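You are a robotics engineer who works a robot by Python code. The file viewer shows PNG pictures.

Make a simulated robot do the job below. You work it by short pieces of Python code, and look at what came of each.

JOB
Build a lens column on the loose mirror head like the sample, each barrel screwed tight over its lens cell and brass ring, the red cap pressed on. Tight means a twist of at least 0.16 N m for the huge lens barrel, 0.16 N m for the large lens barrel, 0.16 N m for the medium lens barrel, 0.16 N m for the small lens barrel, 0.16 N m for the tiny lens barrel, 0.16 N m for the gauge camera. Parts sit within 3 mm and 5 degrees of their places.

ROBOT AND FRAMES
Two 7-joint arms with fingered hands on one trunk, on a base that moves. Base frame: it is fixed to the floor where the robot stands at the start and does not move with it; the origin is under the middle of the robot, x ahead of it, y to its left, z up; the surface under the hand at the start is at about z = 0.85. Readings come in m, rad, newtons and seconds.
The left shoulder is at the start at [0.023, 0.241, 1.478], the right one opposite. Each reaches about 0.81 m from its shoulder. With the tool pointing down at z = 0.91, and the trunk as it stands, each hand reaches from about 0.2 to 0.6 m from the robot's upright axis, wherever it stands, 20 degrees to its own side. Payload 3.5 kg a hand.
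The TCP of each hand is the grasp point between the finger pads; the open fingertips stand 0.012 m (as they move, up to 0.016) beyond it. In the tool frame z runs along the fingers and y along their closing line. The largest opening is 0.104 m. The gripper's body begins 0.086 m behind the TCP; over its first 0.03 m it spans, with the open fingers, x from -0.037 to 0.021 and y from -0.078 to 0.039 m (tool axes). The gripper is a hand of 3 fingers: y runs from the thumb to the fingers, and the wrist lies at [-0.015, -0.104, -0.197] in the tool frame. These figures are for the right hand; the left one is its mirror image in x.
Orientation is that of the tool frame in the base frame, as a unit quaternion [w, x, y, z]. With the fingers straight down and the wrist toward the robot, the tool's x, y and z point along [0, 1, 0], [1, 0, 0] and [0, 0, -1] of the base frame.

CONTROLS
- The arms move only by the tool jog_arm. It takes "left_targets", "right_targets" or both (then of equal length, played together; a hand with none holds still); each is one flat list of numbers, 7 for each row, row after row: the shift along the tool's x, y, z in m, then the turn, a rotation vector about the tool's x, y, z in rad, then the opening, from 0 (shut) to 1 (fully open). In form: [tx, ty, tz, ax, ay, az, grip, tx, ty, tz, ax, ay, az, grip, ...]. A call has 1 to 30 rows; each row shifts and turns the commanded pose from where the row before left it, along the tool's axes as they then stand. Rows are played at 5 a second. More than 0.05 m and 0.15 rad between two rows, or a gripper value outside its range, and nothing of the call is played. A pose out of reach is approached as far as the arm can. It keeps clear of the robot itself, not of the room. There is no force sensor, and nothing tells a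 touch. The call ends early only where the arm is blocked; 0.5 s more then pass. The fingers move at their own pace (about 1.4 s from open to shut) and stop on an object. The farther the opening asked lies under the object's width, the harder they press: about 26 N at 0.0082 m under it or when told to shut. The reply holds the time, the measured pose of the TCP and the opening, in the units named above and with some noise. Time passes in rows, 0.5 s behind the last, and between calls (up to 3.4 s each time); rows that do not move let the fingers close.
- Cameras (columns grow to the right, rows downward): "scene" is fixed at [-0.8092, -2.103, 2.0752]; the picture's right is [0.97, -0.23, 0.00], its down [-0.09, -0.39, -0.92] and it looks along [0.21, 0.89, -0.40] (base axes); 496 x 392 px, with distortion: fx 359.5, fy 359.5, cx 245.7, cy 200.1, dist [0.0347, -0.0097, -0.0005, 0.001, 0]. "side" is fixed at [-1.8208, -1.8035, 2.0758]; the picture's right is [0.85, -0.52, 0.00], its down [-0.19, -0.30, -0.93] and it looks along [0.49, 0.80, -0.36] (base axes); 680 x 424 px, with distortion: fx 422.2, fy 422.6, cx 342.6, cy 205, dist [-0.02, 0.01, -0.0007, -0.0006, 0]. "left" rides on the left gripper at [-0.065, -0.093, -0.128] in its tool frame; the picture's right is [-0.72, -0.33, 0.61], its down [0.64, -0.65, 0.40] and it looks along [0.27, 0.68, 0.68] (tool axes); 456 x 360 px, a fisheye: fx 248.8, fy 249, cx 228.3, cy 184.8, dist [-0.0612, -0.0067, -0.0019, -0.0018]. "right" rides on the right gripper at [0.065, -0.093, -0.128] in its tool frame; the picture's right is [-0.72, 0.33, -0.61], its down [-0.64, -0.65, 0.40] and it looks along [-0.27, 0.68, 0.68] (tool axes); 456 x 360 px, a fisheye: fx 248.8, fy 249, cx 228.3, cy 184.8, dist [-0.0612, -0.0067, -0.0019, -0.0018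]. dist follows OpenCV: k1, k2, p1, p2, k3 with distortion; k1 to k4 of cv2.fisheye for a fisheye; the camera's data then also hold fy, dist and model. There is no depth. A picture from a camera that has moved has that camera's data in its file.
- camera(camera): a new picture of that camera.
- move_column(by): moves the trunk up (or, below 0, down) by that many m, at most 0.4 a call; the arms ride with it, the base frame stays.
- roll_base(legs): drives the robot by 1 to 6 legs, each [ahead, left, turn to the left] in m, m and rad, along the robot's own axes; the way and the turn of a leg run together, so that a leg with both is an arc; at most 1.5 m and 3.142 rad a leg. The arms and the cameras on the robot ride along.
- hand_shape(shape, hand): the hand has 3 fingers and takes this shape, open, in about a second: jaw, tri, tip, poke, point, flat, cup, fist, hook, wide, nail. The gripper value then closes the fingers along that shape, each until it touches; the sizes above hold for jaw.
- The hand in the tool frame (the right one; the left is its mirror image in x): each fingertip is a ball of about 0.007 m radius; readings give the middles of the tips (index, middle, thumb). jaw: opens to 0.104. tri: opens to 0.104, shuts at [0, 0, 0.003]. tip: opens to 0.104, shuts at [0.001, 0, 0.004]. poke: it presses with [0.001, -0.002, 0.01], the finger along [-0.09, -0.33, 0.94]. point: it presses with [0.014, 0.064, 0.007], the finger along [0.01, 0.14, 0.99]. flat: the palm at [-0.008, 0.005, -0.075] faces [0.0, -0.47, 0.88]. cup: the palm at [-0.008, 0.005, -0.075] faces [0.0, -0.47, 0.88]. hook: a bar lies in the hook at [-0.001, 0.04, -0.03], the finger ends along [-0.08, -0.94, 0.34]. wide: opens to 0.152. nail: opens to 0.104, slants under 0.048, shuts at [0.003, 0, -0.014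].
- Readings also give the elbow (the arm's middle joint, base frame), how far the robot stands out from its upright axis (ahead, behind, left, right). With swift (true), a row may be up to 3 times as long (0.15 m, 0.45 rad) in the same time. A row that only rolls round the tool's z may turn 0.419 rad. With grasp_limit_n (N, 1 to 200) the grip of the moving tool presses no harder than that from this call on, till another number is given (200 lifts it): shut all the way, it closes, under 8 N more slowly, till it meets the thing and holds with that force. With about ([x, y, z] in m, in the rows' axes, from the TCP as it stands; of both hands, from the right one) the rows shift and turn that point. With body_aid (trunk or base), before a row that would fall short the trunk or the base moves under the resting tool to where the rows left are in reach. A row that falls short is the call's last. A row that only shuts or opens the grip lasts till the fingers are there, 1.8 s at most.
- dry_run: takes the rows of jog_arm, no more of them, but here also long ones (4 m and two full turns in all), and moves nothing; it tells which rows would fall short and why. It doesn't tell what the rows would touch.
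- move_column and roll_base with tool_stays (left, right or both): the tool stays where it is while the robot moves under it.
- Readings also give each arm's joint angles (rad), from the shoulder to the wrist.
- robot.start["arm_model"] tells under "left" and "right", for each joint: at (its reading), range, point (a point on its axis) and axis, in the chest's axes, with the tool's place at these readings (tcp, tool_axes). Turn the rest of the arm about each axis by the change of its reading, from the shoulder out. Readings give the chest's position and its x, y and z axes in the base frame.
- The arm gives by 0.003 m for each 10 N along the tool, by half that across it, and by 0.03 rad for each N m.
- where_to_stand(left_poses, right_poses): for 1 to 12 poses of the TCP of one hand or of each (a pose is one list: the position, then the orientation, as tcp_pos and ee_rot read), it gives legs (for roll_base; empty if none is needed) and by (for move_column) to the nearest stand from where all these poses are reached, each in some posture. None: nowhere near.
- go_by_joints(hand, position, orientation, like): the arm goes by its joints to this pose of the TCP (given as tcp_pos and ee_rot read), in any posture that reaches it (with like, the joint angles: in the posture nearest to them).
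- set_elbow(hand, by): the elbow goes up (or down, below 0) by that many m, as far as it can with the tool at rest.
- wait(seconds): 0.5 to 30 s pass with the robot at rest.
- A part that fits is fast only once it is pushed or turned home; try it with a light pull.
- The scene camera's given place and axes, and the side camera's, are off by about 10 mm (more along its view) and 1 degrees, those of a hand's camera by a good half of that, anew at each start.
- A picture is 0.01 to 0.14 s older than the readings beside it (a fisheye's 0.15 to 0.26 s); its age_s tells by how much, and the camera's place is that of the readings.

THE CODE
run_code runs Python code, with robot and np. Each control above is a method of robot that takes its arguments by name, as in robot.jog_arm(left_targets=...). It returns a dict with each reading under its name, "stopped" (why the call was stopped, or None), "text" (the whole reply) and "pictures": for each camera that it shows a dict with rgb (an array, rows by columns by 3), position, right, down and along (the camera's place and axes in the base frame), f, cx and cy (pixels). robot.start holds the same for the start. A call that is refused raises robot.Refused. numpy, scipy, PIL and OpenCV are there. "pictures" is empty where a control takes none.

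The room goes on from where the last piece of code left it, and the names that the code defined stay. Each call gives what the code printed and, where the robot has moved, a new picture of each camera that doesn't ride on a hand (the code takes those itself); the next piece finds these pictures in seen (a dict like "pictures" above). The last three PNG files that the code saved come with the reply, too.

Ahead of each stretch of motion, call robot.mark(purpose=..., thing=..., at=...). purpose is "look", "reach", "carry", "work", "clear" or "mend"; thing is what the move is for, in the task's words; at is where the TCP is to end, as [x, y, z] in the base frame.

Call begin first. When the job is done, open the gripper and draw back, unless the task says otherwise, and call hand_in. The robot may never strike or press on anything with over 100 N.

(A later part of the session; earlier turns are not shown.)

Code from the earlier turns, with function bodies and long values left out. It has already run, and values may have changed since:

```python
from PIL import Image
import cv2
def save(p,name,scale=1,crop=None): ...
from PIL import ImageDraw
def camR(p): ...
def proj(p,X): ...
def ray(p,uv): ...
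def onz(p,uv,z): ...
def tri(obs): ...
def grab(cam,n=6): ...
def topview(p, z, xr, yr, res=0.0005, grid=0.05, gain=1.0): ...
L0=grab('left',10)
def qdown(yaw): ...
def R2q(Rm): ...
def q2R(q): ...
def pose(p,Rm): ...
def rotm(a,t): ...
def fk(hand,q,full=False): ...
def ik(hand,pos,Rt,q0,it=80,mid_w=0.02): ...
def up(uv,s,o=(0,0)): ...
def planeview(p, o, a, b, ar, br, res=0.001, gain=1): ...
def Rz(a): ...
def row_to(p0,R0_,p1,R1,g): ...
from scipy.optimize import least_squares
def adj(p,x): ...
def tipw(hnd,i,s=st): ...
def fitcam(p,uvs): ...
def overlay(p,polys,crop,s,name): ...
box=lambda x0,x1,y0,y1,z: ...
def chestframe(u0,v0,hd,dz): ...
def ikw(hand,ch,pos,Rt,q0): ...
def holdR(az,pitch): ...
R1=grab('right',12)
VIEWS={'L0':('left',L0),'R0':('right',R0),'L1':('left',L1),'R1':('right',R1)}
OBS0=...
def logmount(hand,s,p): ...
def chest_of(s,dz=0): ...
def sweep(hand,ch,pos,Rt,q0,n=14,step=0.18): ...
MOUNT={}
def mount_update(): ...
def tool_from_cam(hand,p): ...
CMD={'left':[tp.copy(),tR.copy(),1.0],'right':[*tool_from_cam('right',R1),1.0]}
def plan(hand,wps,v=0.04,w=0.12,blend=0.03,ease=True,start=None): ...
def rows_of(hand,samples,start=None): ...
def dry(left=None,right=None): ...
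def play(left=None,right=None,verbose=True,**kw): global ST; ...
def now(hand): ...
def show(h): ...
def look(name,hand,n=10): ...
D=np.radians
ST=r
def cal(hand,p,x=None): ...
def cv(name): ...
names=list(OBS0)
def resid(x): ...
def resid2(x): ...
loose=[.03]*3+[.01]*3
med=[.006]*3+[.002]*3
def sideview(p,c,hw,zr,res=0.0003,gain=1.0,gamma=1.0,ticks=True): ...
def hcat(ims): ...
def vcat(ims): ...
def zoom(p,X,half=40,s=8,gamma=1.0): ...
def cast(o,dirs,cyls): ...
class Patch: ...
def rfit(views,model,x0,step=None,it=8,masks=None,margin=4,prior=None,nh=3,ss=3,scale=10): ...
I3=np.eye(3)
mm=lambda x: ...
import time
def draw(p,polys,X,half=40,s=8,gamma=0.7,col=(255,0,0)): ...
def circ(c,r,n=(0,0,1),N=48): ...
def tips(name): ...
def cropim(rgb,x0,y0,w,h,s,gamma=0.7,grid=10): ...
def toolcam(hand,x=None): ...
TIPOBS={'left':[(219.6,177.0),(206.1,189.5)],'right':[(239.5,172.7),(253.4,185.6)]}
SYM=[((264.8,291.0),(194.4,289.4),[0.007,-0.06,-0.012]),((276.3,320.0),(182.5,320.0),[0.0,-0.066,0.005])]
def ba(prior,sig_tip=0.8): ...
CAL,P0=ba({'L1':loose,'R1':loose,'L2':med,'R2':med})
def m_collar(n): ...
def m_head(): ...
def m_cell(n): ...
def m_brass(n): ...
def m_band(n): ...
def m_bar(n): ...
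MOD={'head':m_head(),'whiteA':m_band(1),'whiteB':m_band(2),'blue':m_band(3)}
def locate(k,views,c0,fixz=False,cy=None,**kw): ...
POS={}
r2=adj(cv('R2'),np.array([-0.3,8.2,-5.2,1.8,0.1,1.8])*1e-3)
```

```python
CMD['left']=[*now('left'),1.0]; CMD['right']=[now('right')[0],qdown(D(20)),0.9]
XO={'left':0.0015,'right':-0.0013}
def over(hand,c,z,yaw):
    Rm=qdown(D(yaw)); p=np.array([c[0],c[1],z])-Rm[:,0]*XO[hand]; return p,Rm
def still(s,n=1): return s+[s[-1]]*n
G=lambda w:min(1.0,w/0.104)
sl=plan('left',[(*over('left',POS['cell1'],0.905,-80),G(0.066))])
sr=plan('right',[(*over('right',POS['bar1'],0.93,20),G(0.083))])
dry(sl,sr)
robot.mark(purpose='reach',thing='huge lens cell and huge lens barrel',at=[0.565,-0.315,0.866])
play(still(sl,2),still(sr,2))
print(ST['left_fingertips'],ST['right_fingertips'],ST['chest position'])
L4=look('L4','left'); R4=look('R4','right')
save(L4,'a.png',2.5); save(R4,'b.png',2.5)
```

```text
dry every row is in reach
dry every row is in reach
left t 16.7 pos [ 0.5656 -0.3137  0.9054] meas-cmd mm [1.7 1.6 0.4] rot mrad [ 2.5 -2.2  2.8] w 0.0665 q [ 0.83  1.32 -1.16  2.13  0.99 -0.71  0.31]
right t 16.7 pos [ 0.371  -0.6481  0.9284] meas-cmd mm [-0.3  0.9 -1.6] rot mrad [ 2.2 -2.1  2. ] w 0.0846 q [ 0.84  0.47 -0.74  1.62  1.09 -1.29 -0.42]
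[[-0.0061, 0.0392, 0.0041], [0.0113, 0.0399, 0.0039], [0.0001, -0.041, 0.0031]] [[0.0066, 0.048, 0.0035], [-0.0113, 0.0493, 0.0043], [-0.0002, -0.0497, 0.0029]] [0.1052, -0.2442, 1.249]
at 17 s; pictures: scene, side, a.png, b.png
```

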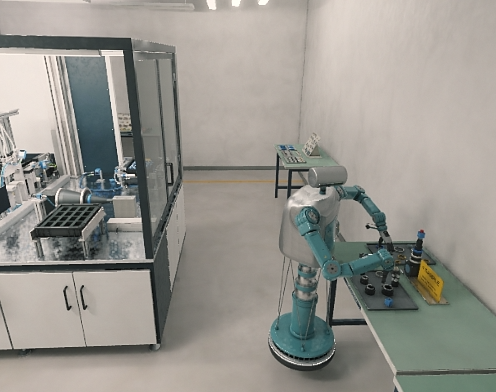

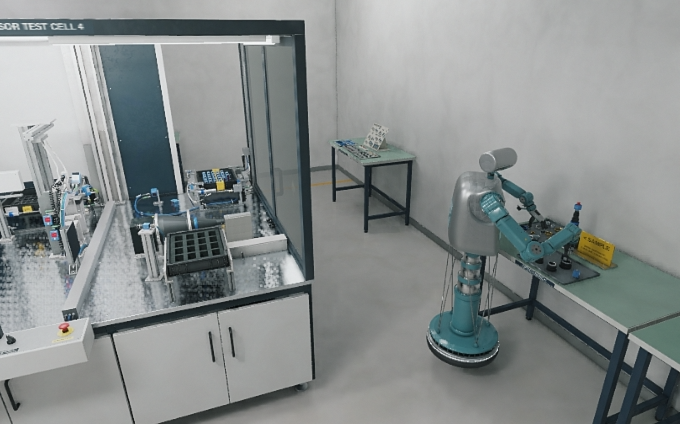

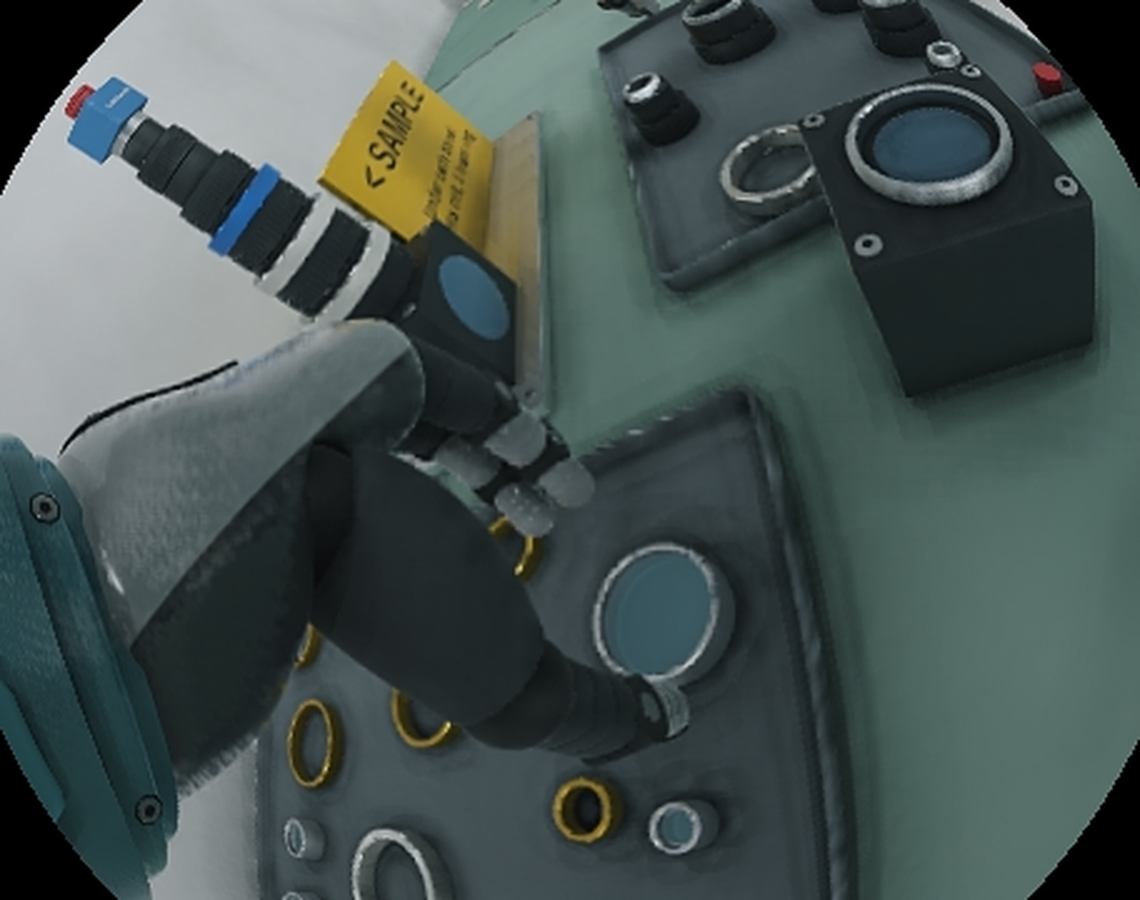

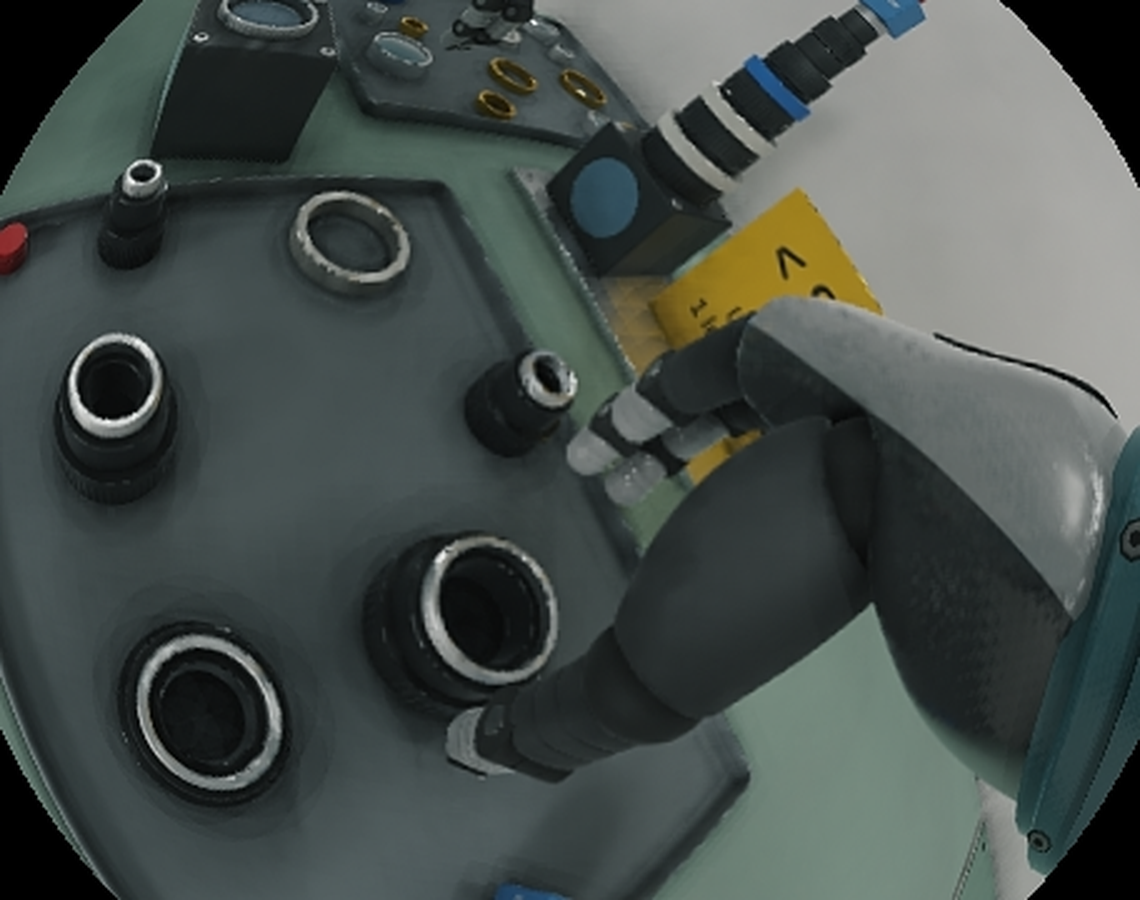

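```python
MOD['s1']=MOD['s2']=MOD['s3']=MOD['s4']=[(0.0037,0.0013,-0.0005,0)]
for k in P0: POS.setdefault(k,P0[k]+([0,0,0.002] if k.startswith('bar') or k in('whiteA','blue') else [0,0,0.0005]))
def centre_obs(k,v,mask=None):
    p=cv(v); c=POS[k]; d=c-p['position']; d/=np.linalg.norm(d); a=np.cross(d,[0.1,0.2,1]); a/=np.linalg.norm(a); b=np.cross(d,a)
    x,sd,rms,im=rfit([p],lambda x:(c+x[0]*a+x[1]*b+x[2]*d,MOD[k],I3),[0,0,0],step=[.0003,.0003,.002],prior=[.01,.01,.003],masks=None if mask is None else [mask],it=7,margin=3,nh=1 if k[0]=='s' else 3)
    return proj(p,c+x[0]*a+x[1]*b),x,im
VIS={'L0':['cell1','brass5','brass2','brass4','brass1','whiteA','blue','cell2','cell3','cell5'],
'R0':['cell1','brass5','brass2','brass4','brass1','whiteA','blue','head','s1','s2','s3','s4','whiteB','bar5','bar2'],
'L3':['cell1','brass5','brass2','brass4','head','s1','s2','s3','s4','whiteB','bar1','bar4'],
'R3':['cell1','brass5','brass2','brass4','brass1','whiteA','blue','head','s1','s2','s3','s4','whiteB','bar1','bar2','bar3','bar4','bar5'],
'L4':['cell1','brass5','cell5','brass1','head','s1','s2','s3','s4','bar4','bar5'],
'R4':['cell1','brass5','brass2','brass4','brass1','s2','s3','whiteB','bar1','bar2','bar3','bar4','bar5']}
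OBS={}; t0=time.time()
for v,ks in VIS.items():
    o=''
    for k in ks:
        uv,x,im=centre_obs(k,v); OBS[(v,k)]=uv; o+='%s%s '%(k,np.round(x*1e3,1).tolist())
    print(v,o)
print(time.time()-t0)
vcat([hcat([zoom(cv('L4'),POS['cell1'],40,7,.7),zoom(cv('L4'),(POS['cell5']+POS['brass5'])/2,40,7,.7)]),hcat([zoom(cv('L4'),POS['head'],40,7,.7),zoom(cv('R4'),POS['bar2'],40,7,.5)])]).save('a.png')
```

```text
L0 cell1[-0.1, -0.1, 1.8] brass5[-0.5, 0.8, 0.6] brass2[-0.2, -0.2, -1.5] brass4[0.4, -0.4, -1.4] brass1[-0.4, -1.4, 2.1] whiteA[0.6, -0.1, 3.4] blue[0.1, -0.1, 0.9] cell2[0.7, -1.2, -0.6] cell3[0.5, -0.2, 0.9] cell5[-0.3, 0.0, -0.3] 
R0 cell1[-0.1, -1.5, -0.9] brass5[0.1, -0.5, -1.7] brass2[-0.9, -0.7, 1.8] brass4[-0.0, -0.8, -1.8] brass1[-0.7, -1.6, 0.4] whiteA[0.6, -1.0, 2.8] blue[0.3, -0.7, -0.4] head[0.1, -0.5, 2.5] s1[-0.2, -0.6, -0.1] s2[-0.1, -0.6, -0.2] s3[-0.5, -0.5, -1.1] s4[-0.5, -0.4, -0.4] whiteB[0.4, -0.7, -2.1] bar5[0.6, -0.2, 0.1] bar2[0.4, -1.1, 1.5] 
L3 cell1[-0.0, 0.0, 1.2] brass5[0.2, 0.3, -1.6] brass2[0.1, -0.1, 0.4] brass4[-0.1, 0.0, -0.1] head[0.2, -0.1, 2.9] s1[0.0, 0.4, -2.6] s2[0.5, 0.2, -1.6] s3[0.5, 0.2, 0.9] s4[0.3, -0.2, 0.2] whiteB[0.4, 0.3, 2.8] bar1[1.1, 0.8, 3.2] bar4[0.6, 0.9, 1.8] 
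R3 cell1[0.8, -0.4, -2.7] brass5[1.1, -0.0, -1.1] brass2[0.4, -0.0, -0.8] brass4[0.4, -0.1, -0.0] brass1[1.0, 0.0, 1.9] whiteA[0.6, 0.8, 1.6] blue[1.0, 0.5, 1.4] head[0.7, 0.1, 6.2] s1[0.0, -0.3, -0.2] s2[0.2, -0.2, -0.9] s3[0.2, 0.0, 2.6] s4[0.4, -0.2, -1.1] whiteB[0.4, -0.1, 1.7] bar1[0.1, -0.1, -0.4] bar2[-0.3, 0.2, -0.9] bar3[-0.2, -0.1, -0.2] bar4[0.3, -0.3, -1.7] bar5[0.5, 0.4, 0.3] 
L4 cell1[-1.3, -0.9, -2.8] brass5[-0.2, -0.8, 1.2] cell5[0.4, -0.9, -3.3] brass1[-0.9, -2.6, 4.8] head[-1.9, -0.5, 1.2] s1[-1.0, 0.1, 3.9] s2[-0.1, 0.0, 1.2] s3[-1.3, 0.2, -1.7] s4[-1.6, -0.1, -0.1] bar4[-2.1, -0.7, 3.7] bar5[-1.2, -0.4, 1.9] 
R4 cell1[0.5, -0.7, -0.1] brass5[0.9, -0.2, -0.1] brass2[0.5, -0.9, 0.5] brass4[0.6, -1.1, -0.9] brass1[0.9, -0.2, 0.7] s2[0.1, -0.4, 1.4] s3[0.3, -0.0, -0.6] whiteB[0.4, -1.0, 1.4] bar1[-0.0, -0.9, -1.2] bar2[-0.4, -0.1, -2.8] bar3[-0.3, -1.1, 0.3] bar4[-0.0, -1.0, -0.1] bar5[0.4, -0.7, -0.8] 
24.557531595230103
at 17 s; pictures: a.png
```

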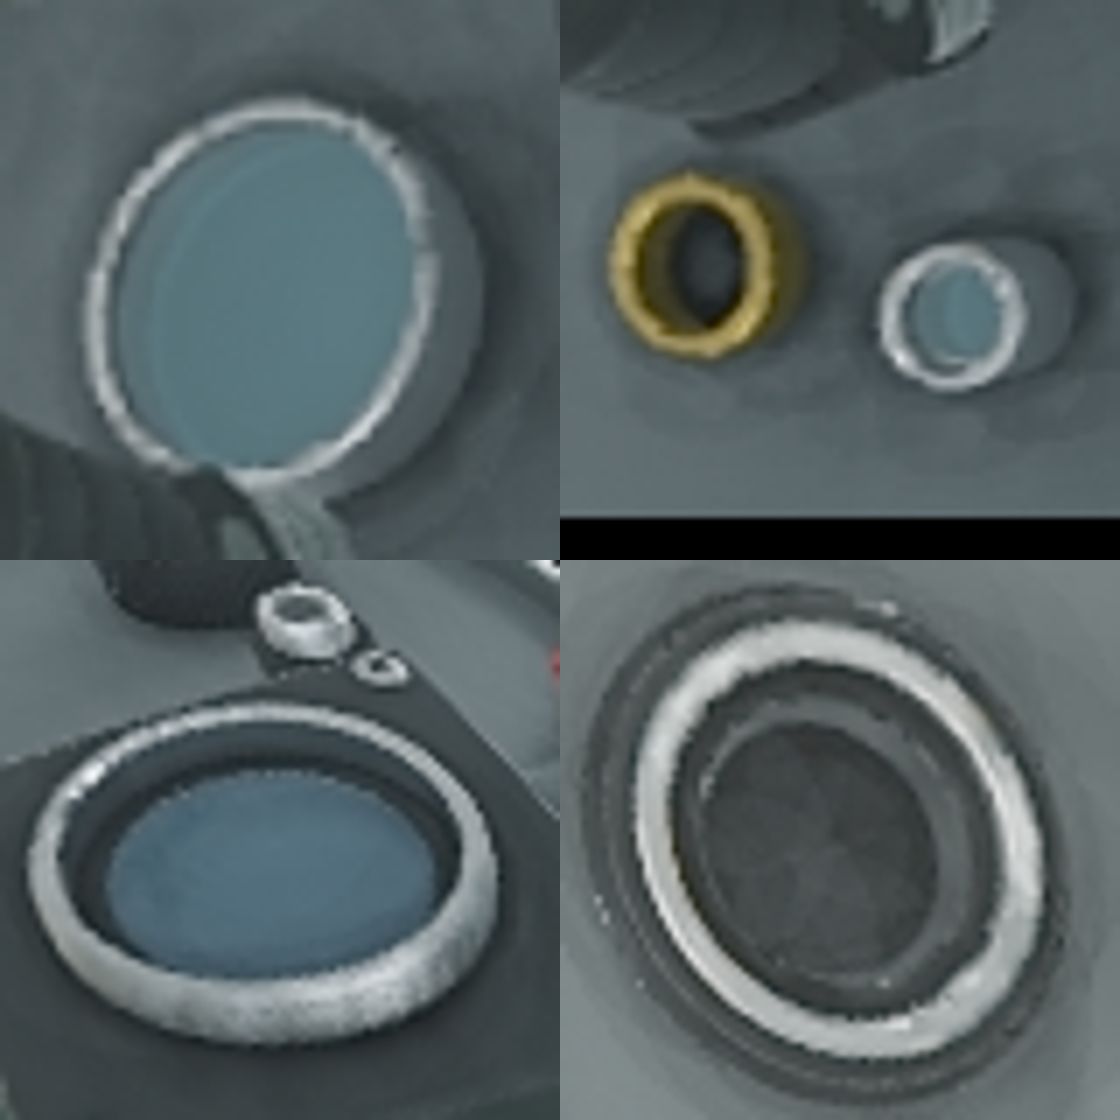

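```python
def ba2(pr=(.001,.0005),sig=0.15,verbose=True,tipobs=None):
    vn=sorted(set(v for v,k in OBS)); ks=sorted(k for k in set(k for v,k in OBS) if sum(kk==k for v,kk in OBS)>1); nv=6*len(vn); ns=3*len(SYM)
    prv=np.array([pr[0]]*3+[pr[1]]*3); IDX={v:[i for i,k in enumerate(ks) if (v,k) in OBS] for v in vn}; UV={v:np.array([OBS[(v,ks[i])] for i in IDX[v]]) for v in vn}
    def f(x):
        c={'left':x[:6],'right':x[6:12]}; dv=x[12:12+nv].reshape(-1,6); Sy=x[12+nv:12+nv+ns].reshape(-1,3); X=x[12+nv+ns:].reshape(-1,3); out=[]
        for j,v in enumerate(vn):
            hand,p=VIEWS[v]; out.append((proj(adj(cal(hand,p,c[hand]),dv[j]),X[IDX[v]])-UV[v]).ravel()/sig)
        out.append(np.r_[x[:3]/0.01,x[3:6]/0.005,x[6:9]/0.01,x[9:12]/0.005,(dv/prv).ravel()])
        for (a,b,g),s in zip(SYM,Sy):
            out.append(np.r_[(proj(toolcam('left',c['left']),s*[-1,1,1])-a)/0.8,(proj(toolcam('right',c['right']),s)-b)/0.8,(s-g)/0.004])
        for h_ in TIPOBS: out.append((proj(toolcam(h_,c[h_]),np.array(robot.start[h_+'_fingertips'][:2]))-TIPOBS[h_]).ravel()/0.8)
        return np.concatenate(out)
    sol=least_squares(f,np.r_[CAL['left'],CAL['right'],np.zeros(nv),np.ravel([s[2] for s in SYM]),np.ravel([POS.get(k,POS.get(k.split('@')[0])) for k in ks])],x_scale=0.001,loss='soft_l1',f_scale=1.5)
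    no=2*sum(len(i) for i in IDX.values())
    if verbose:
        print('cost',sol.cost,len(sol.fun),'px',np.median(np.abs(sol.fun[:no]))*1.48*sig,np.round(sol.fun[-8:],1)); print(np.round(sol.x[:12]*1e3,1)); print(np.round(np.sqrt(np.diag(np.linalg.inv(sol.jac.T@sol.jac)))[:12]*1e3,1))
        for v,d in zip(vn,sol.x[12:12+nv].reshape(-1,6)): print(v,np.round(d*1e3,1))
    return {'left':sol.x[:6],'right':sol.x[6:12]},dict(zip(ks,sol.x[12+nv+ns:].reshape(-1,3))),dict(zip(vn,sol.x[12:12+nv].reshape(-1,6)))
c_,P_,DV=ba2((.0002,.0001)); c_,P_,DV=ba2()
CAL=c_; POS.update(P_)
for k in P_: print(k,mm(P_[k]))
def cva(v): return adj(cv(v),DV[v]) if v in DV else cv(v)
ims=[]
for k,vs in[('cell1',['L4','L3']),('cell5',['L4']),('brass5',['L4','L3']),('head',['L4','L3']),('bar1',['R4','R3']),('bar2',['R4','R3']),('bar3',['R4','R3'])]:
    m=MOD[k]; c=POS[k]
    if k.startswith('cell'): f=lambda x:([x[0],x[1],c[2]],[(x[2],x[3],-x[4],0),(x[3],0,-x[4],-x[5])],I3); x0=[*c[:2],m[0][0],m[0][1],.014,.004]
    elif k.startswith('brass'): f=lambda x:([x[0],x[1],c[2]],[(x[2],x[3],-x[4],0)],I3); x0=[*c[:2],m[0][0],m[0][1],.008]
    elif k=='head': f=lambda x:([x[0],x[1],c[2]],[(x[2],x[3],-x[4],0),(x[5],0,-x[6]-.001,-x[6])],I3); x0=[*c[:2],m[0][0],m[0][1],.005,.02,.005]
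    else: f=lambda x:([x[0],x[1],c[2]],[(x[2],x[3],-x[4],0),(x[5],m[1][1],-x[6],-x[4]),(x[7],m[1][1],-.04,-x[6])],I3); x0=[*c[:2],m[0][0],m[0][1],.005,m[1][0],.019,m[2][0]]
    x,sd,rms,im=rfit([cva(v) for v in vs],f,x0,prior=[.002]*len(x0)); print(k,mm(x),rms); ims.append(im)
vcat([hcat(ims[:3]),hcat(ims[3:6])]).save('a.png')
```

```text
cost 103.5968622755858 224 px 0.12837522734573156 [ 0.7  1.2  1.1 -0.   1.1 -0.7 -0.3 -0.7]
[-0.3  1.3  1.9 -4.6 -1.6 -4.1  1.5 -1.8  1.6  1.4  2.3  1.8]
[1.3 1.1 0.9 0.4 0.4 0.7 1.  1.  0.9 0.5 0.5 0.7]
L0 [-0.   0.1 -0.  -0.  -0.  -0. ]
L3 [-0.1 -0.2  0.7  0.6 -0.   0.2]
L4 [ 0.1 -0.  -0.4 -0.1  0.  -0.1]
R0 [-0.1  0.1 -0.  -0.  -0.1 -0. ]
R3 [ 0.2 -0.2  0.   0.   0.2  0.1]
R4 [-0.1  0.1 -0.  -0.1 -0.1 -0.1]
cost 68.74666405646855 224 px 0.10147700139397273 [ 0.3  0.5  0.7 -0.6  1.  -0.6 -0.3 -0.5]
[ 0.  -0.4  2.7 -4.7 -1.3 -3.6 -0.4 -1.5  3.3  1.6  2.6  2.3]
[2.  1.6 1.5 0.5 0.6 1.1 2.  1.9 1.5 0.6 0.6 1.2]
L0 [ 0.4  0.1  0.1  0.2  0.  -0.3]
L3 [-0.5 -0.1  3.1  0.4  0.1  0.7]
L4 [ 0.1 -0.1 -2.3 -0.2  0.1  0. ]
R0 [ 0.1  0.6 -0.4 -0.3 -0.2 -0.3]
R3 [-0.3 -0.5  0.1 -0.   0.3  0.1]
R4 [ 0.3  0.2  0.2 -0.  -0.3 -0.1]
bar1 [ 372.15 -650.09  892.44]
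bar2 [ 277.53 -625.28  893.36]
bar3 [ 297.79 -533.47  895.9 ]
bar4 [ 458.41 -592.08  892.82]
bar5 [ 332.83 -448.16  893.48]
blue [ 627.7  -177.51  860.9 ]
brass1 [ 800.55 -328.57  860.43]
brass2 [ 689.93 -327.06  859.96]
brass4 [ 627.93 -376.02  860.71]
brass5 [ 615.25 -258.65  859.6 ]
cell1 [ 566.27 -314.76  865.95]
cell5 [ 578.92 -243.33  864.6 ]
head [ 407.99 -367.53  924.61]
s1 [ 450.13 -346.91  919.48]
s2 [ 428.34 -409.45  920.09]
s3 [ 365.75 -388.14  920.28]
s4 [ 387.32 -325.63  920.12]
whiteA [ 732.74 -235.95  861.58]
whiteB [ 435.23 -484.41  863.82]
cell1 [ 566.18 -315.16   23.86   21.86    8.48    6.6 ] [20.6 10.5]
cell5 [ 581.24 -243.18   10.06    7.99   18.12    4.75] [16.4]
brass5 [ 615.48 -258.77   12.44    8.5    10.56] [25.8 14.7]
head [ 408.11 -367.86   27.55   24.73    4.38   19.67    4.74] [20.5 13.6]
bar1 [ 372.15 -650.07   24.05   20.85    4.57   27.23   19.83   31.42] [13.4 11. ]
bar2 [ 277.48 -625.27   20.09   16.92    4.99   21.72   19.25   27.35] [14.3 16.2]
bar3 [ 297.83 -533.37   15.74   13.02    5.13   18.91   19.26   23.22] [11.4 12.8]
at 17 s; pictures: a.png
```

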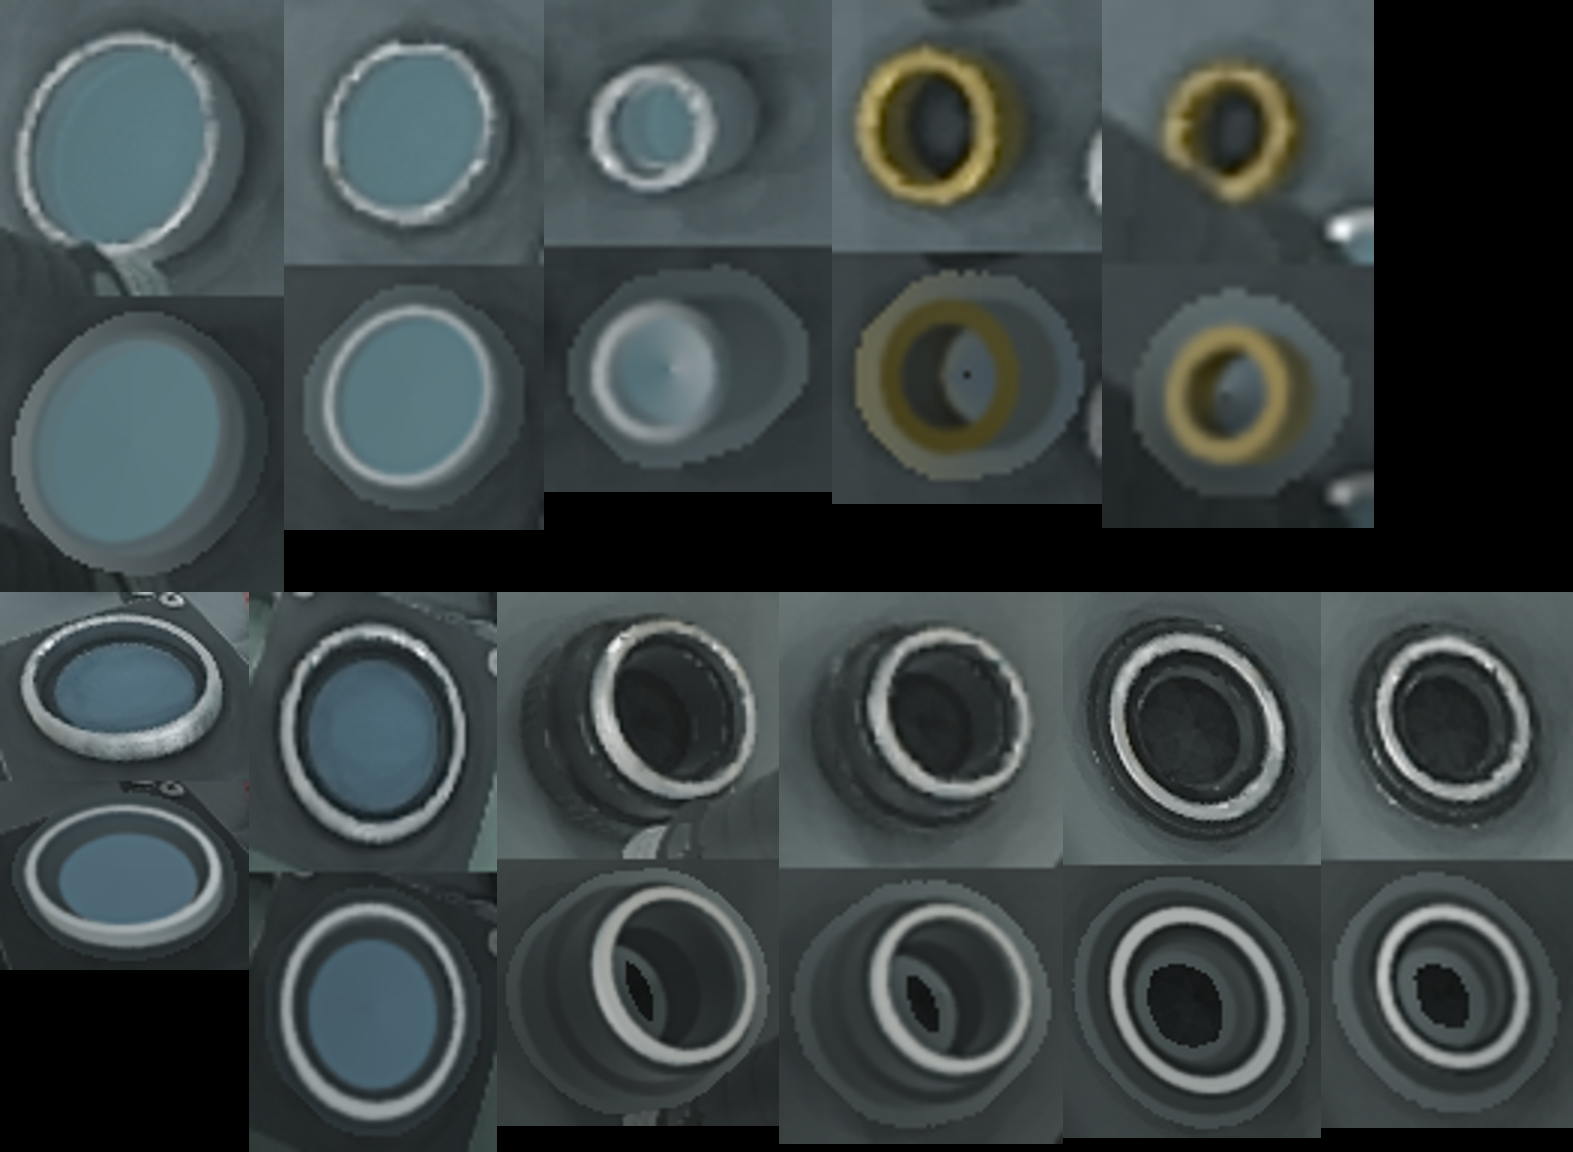

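```python
def off(hand):
    p,Rm=now(hand); return p-CMD[hand][0], Rm@CMD[hand][1].T
def corr(hand,p,Rm,o=None):
    dp,dR=o or off(hand); return np.array(p)-dp, dR.T@Rm
ol,orr=off('left'),off('right')
sl=plan('left',[(*corr('left',*over('left',POS['cell1'],0.8675,-80),ol),None)],v=0.018)
sr=plan('right',[(*corr('right',*over('right',POS['bar1'],0.870,20),orr),None)],v=0.022)
play(still(sl,1),still(sr,1))
print('want',over('left',POS['cell1'],0.8675,-80)[0],over('right',POS['bar1'],0.870,20)[0])
L5=look('L5','left'); R5=look('R5','right')
def tipdraw(v,half=60,s=5,extra=[]):
    T=tips(v); p=cv(v); return draw(p,[circ(t,0.007,t-p['position'],24) for t in T]+extra,np.mean(T,0)*0.5+0.25*(T[2]+T[0]),half,s)
hcat([tipdraw('L5',70,4,[circ(POS['cell1'],0.023)]),tipdraw('R5',70,4,[circ(POS['bar1'],0.0225)])]).save('a.png')
```

```text
left t 17.9 pos [ 0.5652 -0.3157  0.8671] meas-cmd mm [ 2.1  0.9 -0. ] rot mrad [ 6.1 -4.5  4.7] w 0.0675 q [ 0.76  1.26 -1.18  2.05  0.9  -0.64  0.32]
right t 17.9 pos [ 0.3733 -0.648   0.8693] meas-cmd mm [ 1.3  1.8 -2.4] rot mrad [ 5.5 -4.5  6.4] w 0.0846 q [ 0.77  0.44 -0.77  1.5   1.06 -1.17 -0.52]
want [ 0.56479526 -0.31501911  0.8675    ] [ 0.37170855 -0.64886652  0.87      ]
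at 18 s; pictures: scene, side, a.png
```

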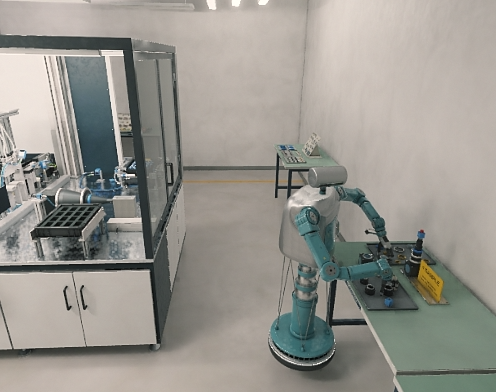

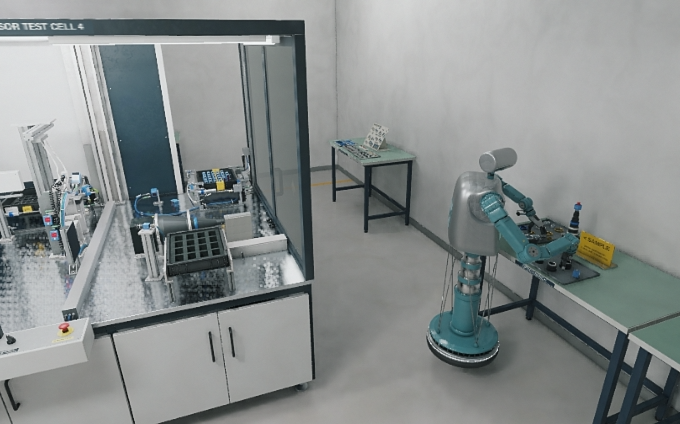

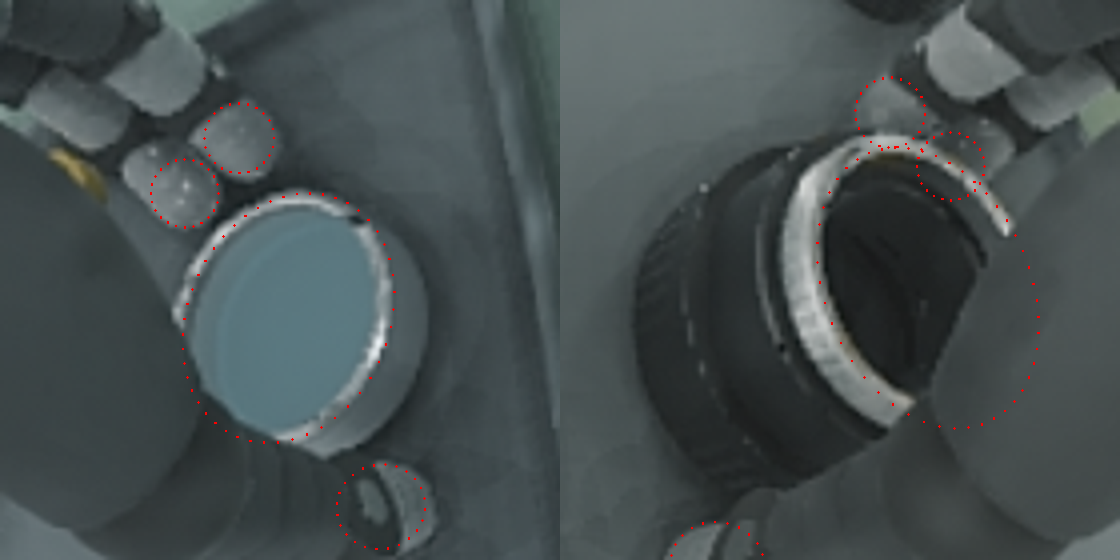

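```python
ST=robot.wait(seconds=0.5); show('left'); show('right'); print(ST['chest position'],ST['chest axes'])
L6=look('L6','left'); R6=look('R6','right')
hcat([tipdraw('L6',70,4,[circ(POS['cell1'],0.023)]),tipdraw('R6',70,4,[circ(POS['bar1'],0.0225)])]).save('a.png')
for a,b,sl_ in((L5,L6,np.s_[10:170,230:440]),(R5,R6,np.s_[10:300,10:200])):
    g1=cv2.cvtColor(a['rgb'].astype(np.float32),cv2.COLOR_RGB2GRAY); g2=cv2.cvtColor(b['rgb'].astype(np.float32),cv2.COLOR_RGB2GRAY)
    print(cv2.phaseCorrelate(g1[sl_],g2[sl_]))
def allover(v,s=2.5):
    p=cv(v); im=Image.fromarray((255*(np.clip(p['rgb'],0,255)/255)**0.7).astype(np.uint8)).resize((int(456*s),int(360*s)),Image.BICUBIC); d=ImageDraw.Draw(im)
    for k,c in POS.items():
        if k in MOD:
            for a in (proj(p,circ(c,(MOD[k][0][0]+MOD[k][0][1])/2,N=20))+.5)*s-.5: d.ellipse([a[0]-.7,a[1]-.7,a[0]+.7,a[1]+.7],fill=(255,0,0))
    return im
allover('L6').save('b.png'); allover('R6').save('c.png')
```

```text
left t 18.4 pos [ 0.5651 -0.3157  0.8671] meas-cmd mm [ 2.   0.9 -0. ] rot mrad [ 6.2 -4.8  4.2] w 0.0675 q [ 0.76  1.26 -1.18  2.05  0.9  -0.65  0.32]
right t 18.4 pos [ 0.3734 -0.648   0.8694] meas-cmd mm [ 1.4  1.7 -2.2] rot mrad [ 5.2 -5.1  6.3] w 0.0846 q [ 0.77  0.44 -0.77  1.5   1.06 -1.17 -0.52]
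[0.1053, -0.2442, 1.249] [[0.705, -0.7027, -0.0959], [0.7059, 0.7083, 0.0], [0.0679, -0.0677, 0.9954]]
((-0.5646559364451917, -1.317675355087161), 0.45008369154400296)
((0.17125092886711002, -3.3166728073615843), 0.8513814128769769)
at 18 s; pictures: scene, side, a.png, b.png, c.png
```

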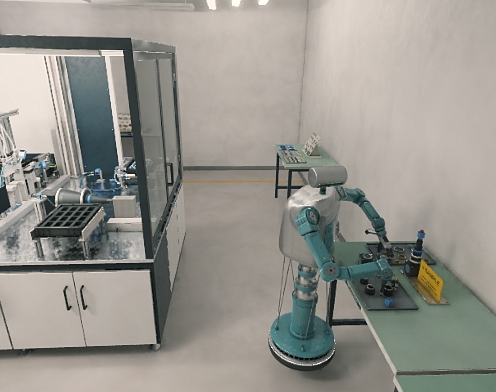

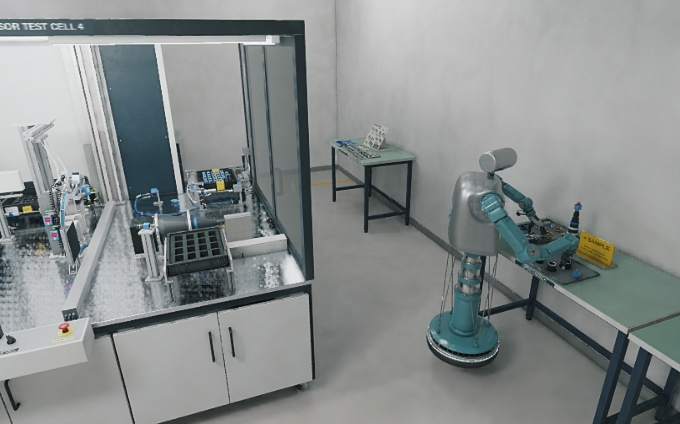

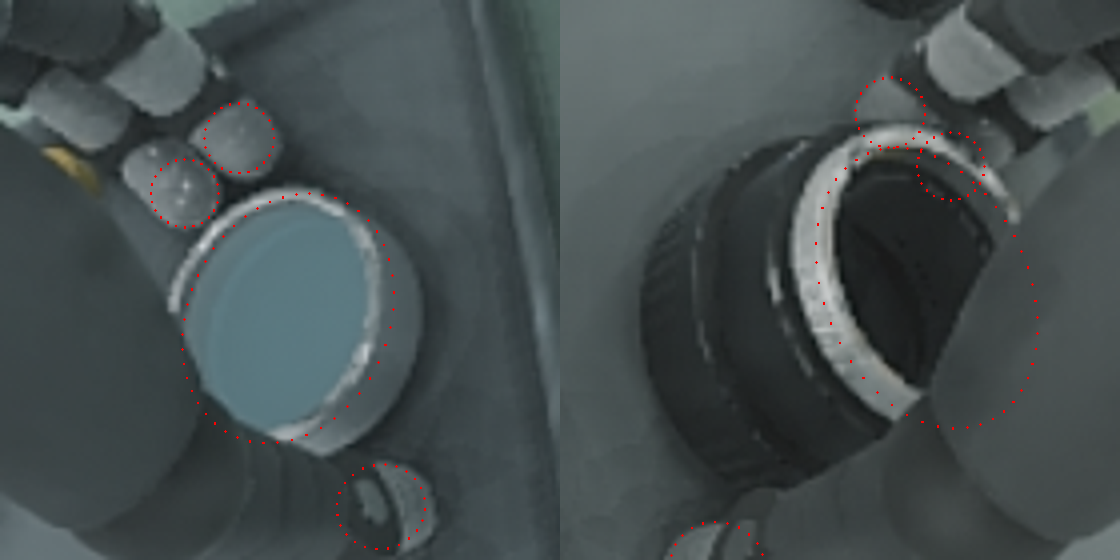

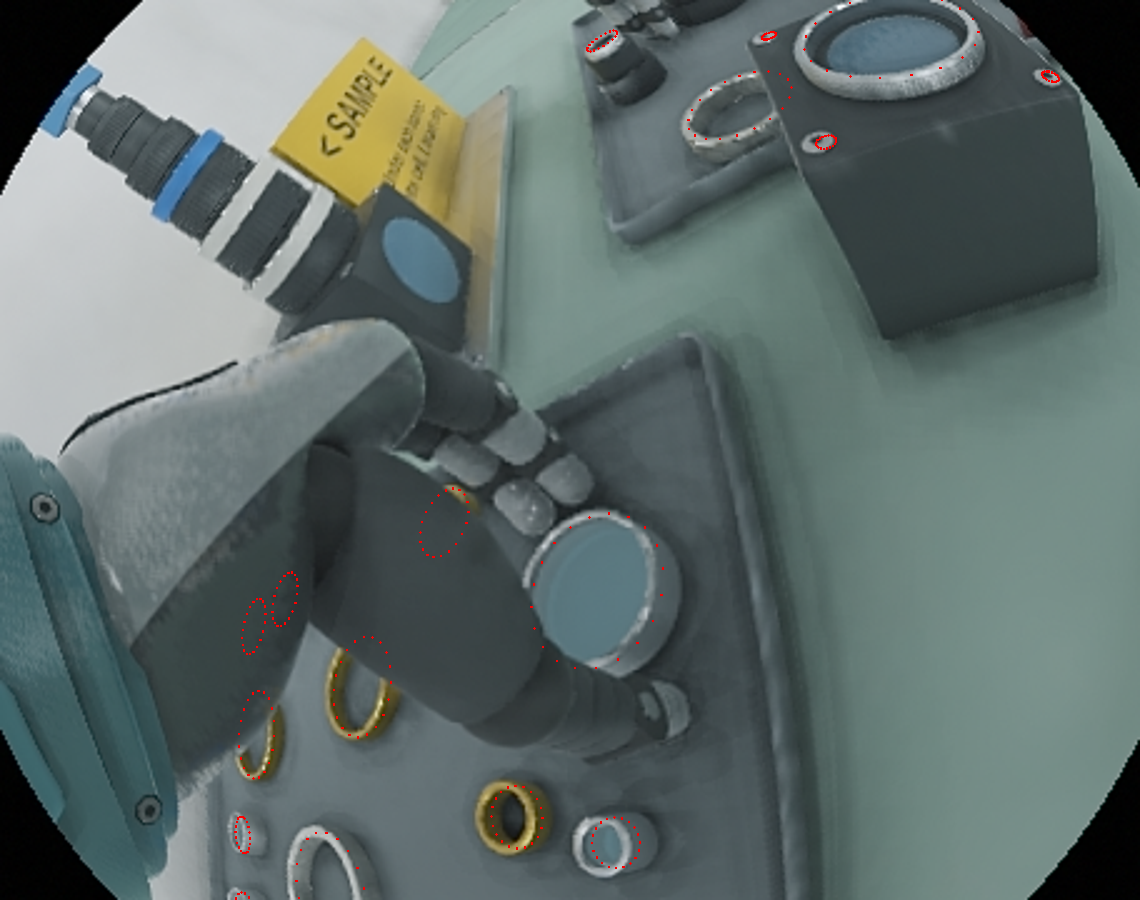

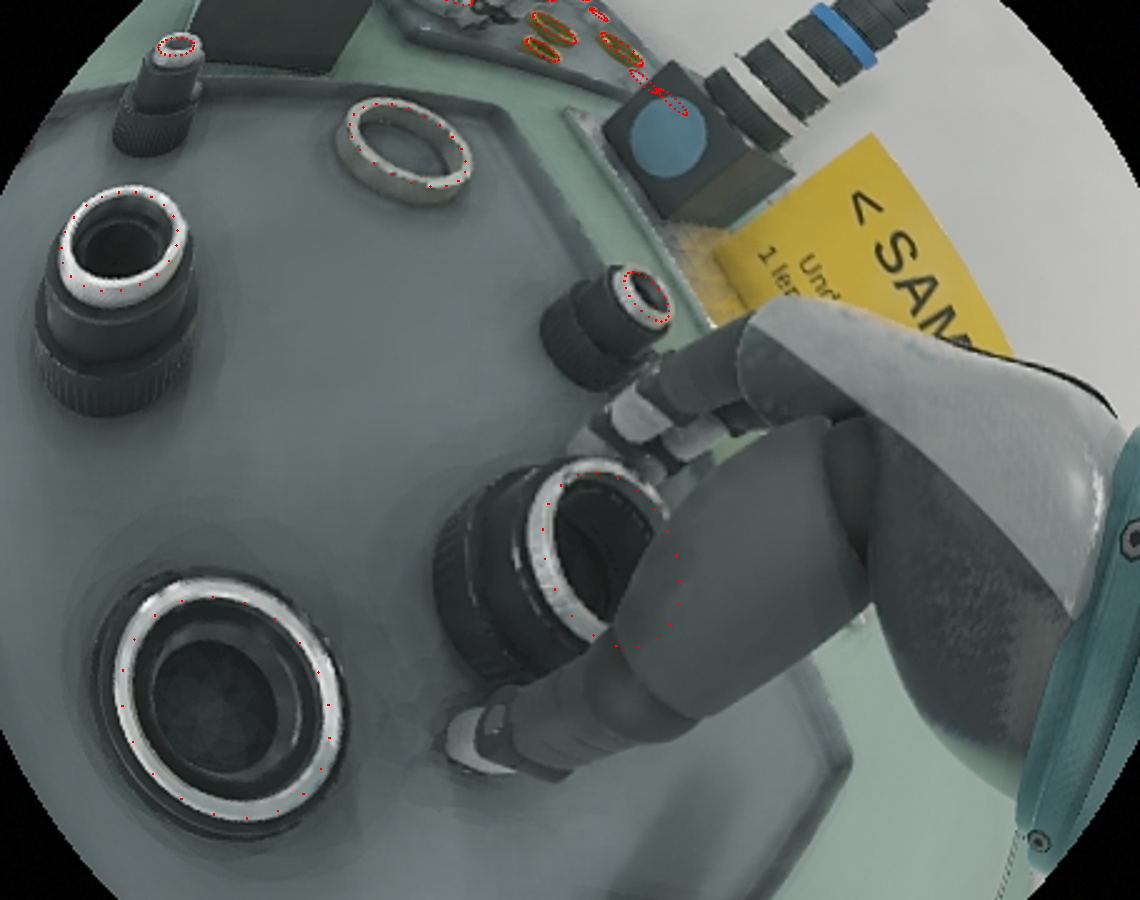

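```python
def grip(left=None,right=None,limit=None,extra=1):
    S={}
    for h,g in(('left',left),('right',right)):
        if g is not None: S[h]=[(CMD[h][0],CMD[h][1],g)]*(1+extra)
    kw={} if limit is None else {'grasp_limit_n':limit}
    return play(**S,**kw)
grip(0.0,0.0,10,extra=2)
print(ST['left_fingertips'],ST['right_fingertips'])
L7=look('L7','left'); R7=look('R7','right')
def shift(a,b,sl_):
    g1=cv2.cvtColor(a['rgb'].astype(np.float32),cv2.COLOR_RGB2GRAY)[sl_]; g2=cv2.cvtColor(b['rgb'].astype(np.float32),cv2.COLOR_RGB2GRAY)[sl_]
    wm=np.eye(2,3,dtype=np.float32); cv2.findTransformECC(g1,g2,wm,cv2.MOTION_TRANSLATION); return wm[:,2]
print(shift(L6,L7,np.s_[0:100,260:400]),shift(R6,R7,np.s_[40:330,20:150]))
print(proj(cv('L7'),POS['s1'])-proj(cv('L6'),POS['s1']),proj(cv('R7'),POS['bar3'])-proj(cv('R6'),POS['bar3']))
hcat([tipdraw('L7',70,4,[circ(POS['cell1'],0.023)]),tipdraw('R7',70,4,[circ(POS['bar1'],0.0225)])]).save('a.png')
```

```text
left t 20.6 pos [ 0.5652 -0.3157  0.8672] meas-cmd mm [2.1 0.9 0. ] rot mrad [ 6.2 -5.2  4.3] w 0.0391 q [ 0.76  1.26 -1.18  2.05  0.9  -0.65  0.32]
right t 20.6 pos [ 0.3734 -0.6481  0.8693] meas-cmd mm [ 1.3  1.7 -2.4] rot mrad [ 5.  -4.6  6.1] w 0.0555 q [ 0.77  0.44 -0.77  1.5   1.06 -1.17 -0.52]
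[[-0.0062, 0.0247, 0.004], [0.0114, 0.0264, 0.0038], [0.0001, -0.0311, 0.0031]] [[0.0067, 0.0338, 0.0043], [-0.0112, 0.0343, 0.0038], [0.0, -0.0372, 0.0031]]
[0.04426968 0.00773692] [-0.05420853 -0.18243113]
[ 0.03281104 -0.04767265] [ 0.07388718 -0.23213489]
at 21 s; pictures: scene, side, a.png
```

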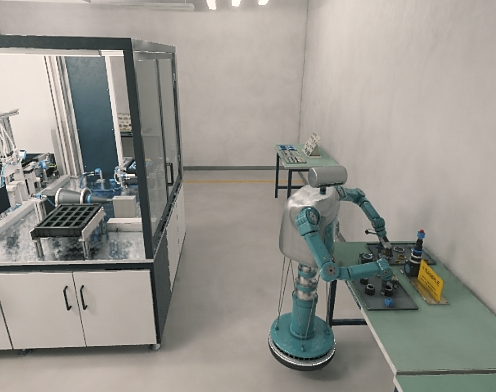

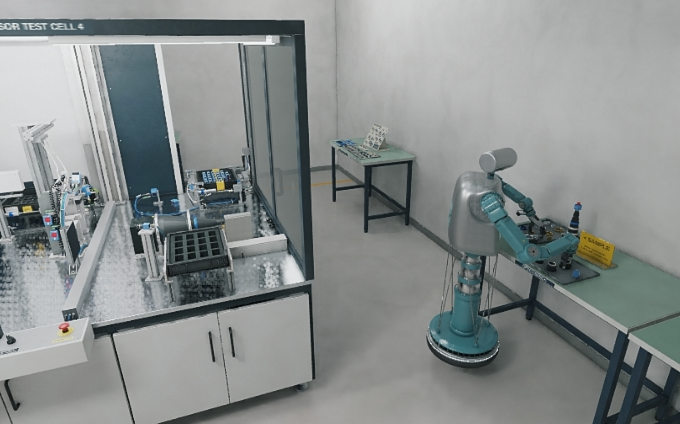

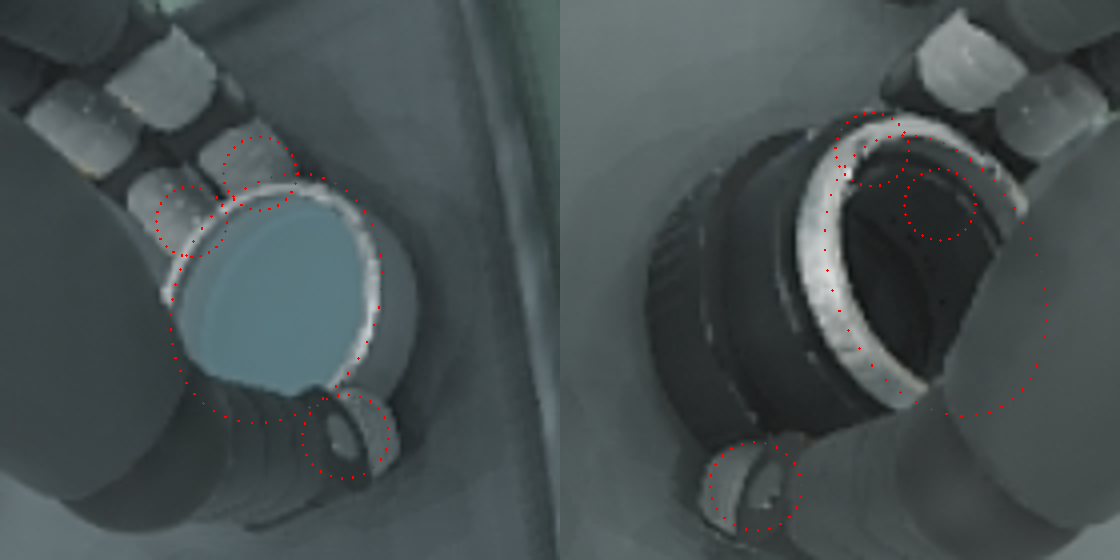

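```python
import inspect
def rfit(views,model,x0,step=None,it=8,masks=None,margin=4,prior=None,nh=3,ss=3,scale=18):
    x=np.array(x0,float); x0=x.copy(); step=np.full(len(x),0.0003) if step is None else np.array(step)
    for k in range(it):
        if k in(0,2,4):
            c,cy,Rm=model(x); PS=[Patch(p,np.array(c),cy,Rm,margin,ss,None if masks is None else masks[j]) for j,p in enumerate(views)]
        Hs=np.zeros((len(x),len(x))); g=np.zeros(len(x)); rms=[]; mul=3 if k<2 else (1.7 if k<4 else 1); st_=step*mul
        for P in PS:
            cov=P.cover(*model(x)); P.W=np.ones(P.m.sum())
            P.colours(cov,1 if k<3 else nh); res=(P.img-P.synth(cov))[P.m]
            if k>=3: P.W=1/(1+(res**2).mean(1)/scale**2)
            J=[]
            for i in range(len(x)):
                e=np.zeros(len(x)); e[i]=st_[i]
                J.append((P.synth(P.cover(*model(x+e)))-P.synth(P.cover(*model(x-e))))[P.m]/2)
            J=np.stack(J,-1); Jw=J*P.W[:,None,None]
            Hs+=np.einsum('nci,ncj->ij',Jw,J); g+=np.einsum('nci,nc->i',Jw,res); rms.append(np.sqrt((res**2).mean()))
        Hs/=2000.; g/=2000.
        if prior is not None:
            pw=(st_/np.array(prior))**2; Hs+=np.diag(pw); g-=pw*(x-x0)/st_
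        dxs=np.linalg.solve(Hs+1e-3*np.eye(len(x)),g); x=x+np.clip(dxs*1.2,-2,2)*st_
    sd=np.sqrt(np.diag(np.linalg.inv(Hs+1e-3*np.eye(len(x)))))*step
    ims=[]
    for P in PS:
        sy=P.synth(P.cover(*model(x))); sy[~P.m]=P.img[~P.m]*0.5
        a=np.vstack([P.img,sy]); a=255*(np.clip(a,0,255)/255)**0.7; k=max(2,int(300/max(P.w,P.h)))
        ims.append(Image.fromarray(a.astype(np.uint8)).resize((P.w*k,2*P.h*k),Image.BICUBIC))
    return x,sd,np.round(rms,1),hcat(ims)
VIS['L6']=['brass5','cell5','head','s1','s2','s4','bar4']; VIS['R6']=['bar2','bar3','bar4','bar5','whiteB','brass2','brass4','brass1']
for v,ks in VIS.items():
    o=''
    for k in ks:
        uv,x,im=centre_obs(k,v); OBS[(v,k)]=uv; o+='%s%s '%(k,np.round(x*1e3,1).tolist())
    if v in('L6','R6','L4'): print(v,o)
c_,P_,DV=ba2()
vcat([cropim(L7['rgb'],140,140,160,150,6),]).save('a.png'); cropim(R7['rgb'],150,140,160,160,6).save('b.png')
```

```text
L4 cell1[-0.5, -1.6, -12.2] brass5[-0.2, -0.9, 1.9] cell5[0.6, -3.2, -7.8] brass1[0.2, -2.7, 1.3] head[-1.5, -0.6, 0.6] s1[-0.9, 0.5, -0.4] s2[-1.7, -0.6, -1.3] s3[-1.3, -0.5, -0.5] s4[-1.1, -0.3, -0.0] bar4[-1.2, -0.6, 2.1] bar5[-1.5, 0.3, 2.5] 
L6 brass5[0.6, -0.7, -4.1] cell5[1.0, -3.5, -7.4] head[-1.6, -0.1, 0.8] s1[-1.9, -0.0, -1.6] s2[-1.9, -0.9, 0.3] s4[-1.2, 0.1, -0.3] bar4[-1.1, 0.2, 1.6] 
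R6 bar2[-0.1, -1.5, -0.6] bar3[0.5, -1.0, 3.5] bar4[-0.8, -2.0, 0.3] bar5[0.4, -1.2, 1.2] whiteB[-0.2, -1.8, 2.6] brass2[-1.1, -1.8, -0.1] brass4[-0.7, -1.8, -0.4] brass1[-1.6, -1.1, -0.1] 
cost 104.23454648319004 266 px 0.11008062847230803 [ 0.2  1.3  0.6  0.1  1.2 -0.6 -0.1 -0.5]
[-0.1  2.2  1.4 -4.  -1.7 -4.5 -2.4 -2.9  1.1  1.2  3.   2.6]
[1.9 1.5 1.3 0.5 0.6 1.  1.9 1.7 1.4 0.5 0.6 1.1]
L0 [-0.2 -0.2 -0.2  0.3 -0.2 -0.1]
L3 [-0.5  0.3  2.7  1.2  0.3  1. ]
L4 [-0.1 -0.1 -1.3 -0.2 -0.1 -0.4]
L6 [ 0.2 -0.9 -0.2 -0.5  0.2  0.2]
R0 [-0.1  1.1 -0.4 -0.3 -0.3 -0.1]
R3 [-0.1 -0.3  0.4  0.1  0.5  0.3]
R4 [ 0.  -0.7  0.8  0.2  0.1 -0. ]
R6 [ 0.4  0.5 -1.  -0.4 -0.5 -0.6]
at 21 s; pictures: a.png, b.png
```

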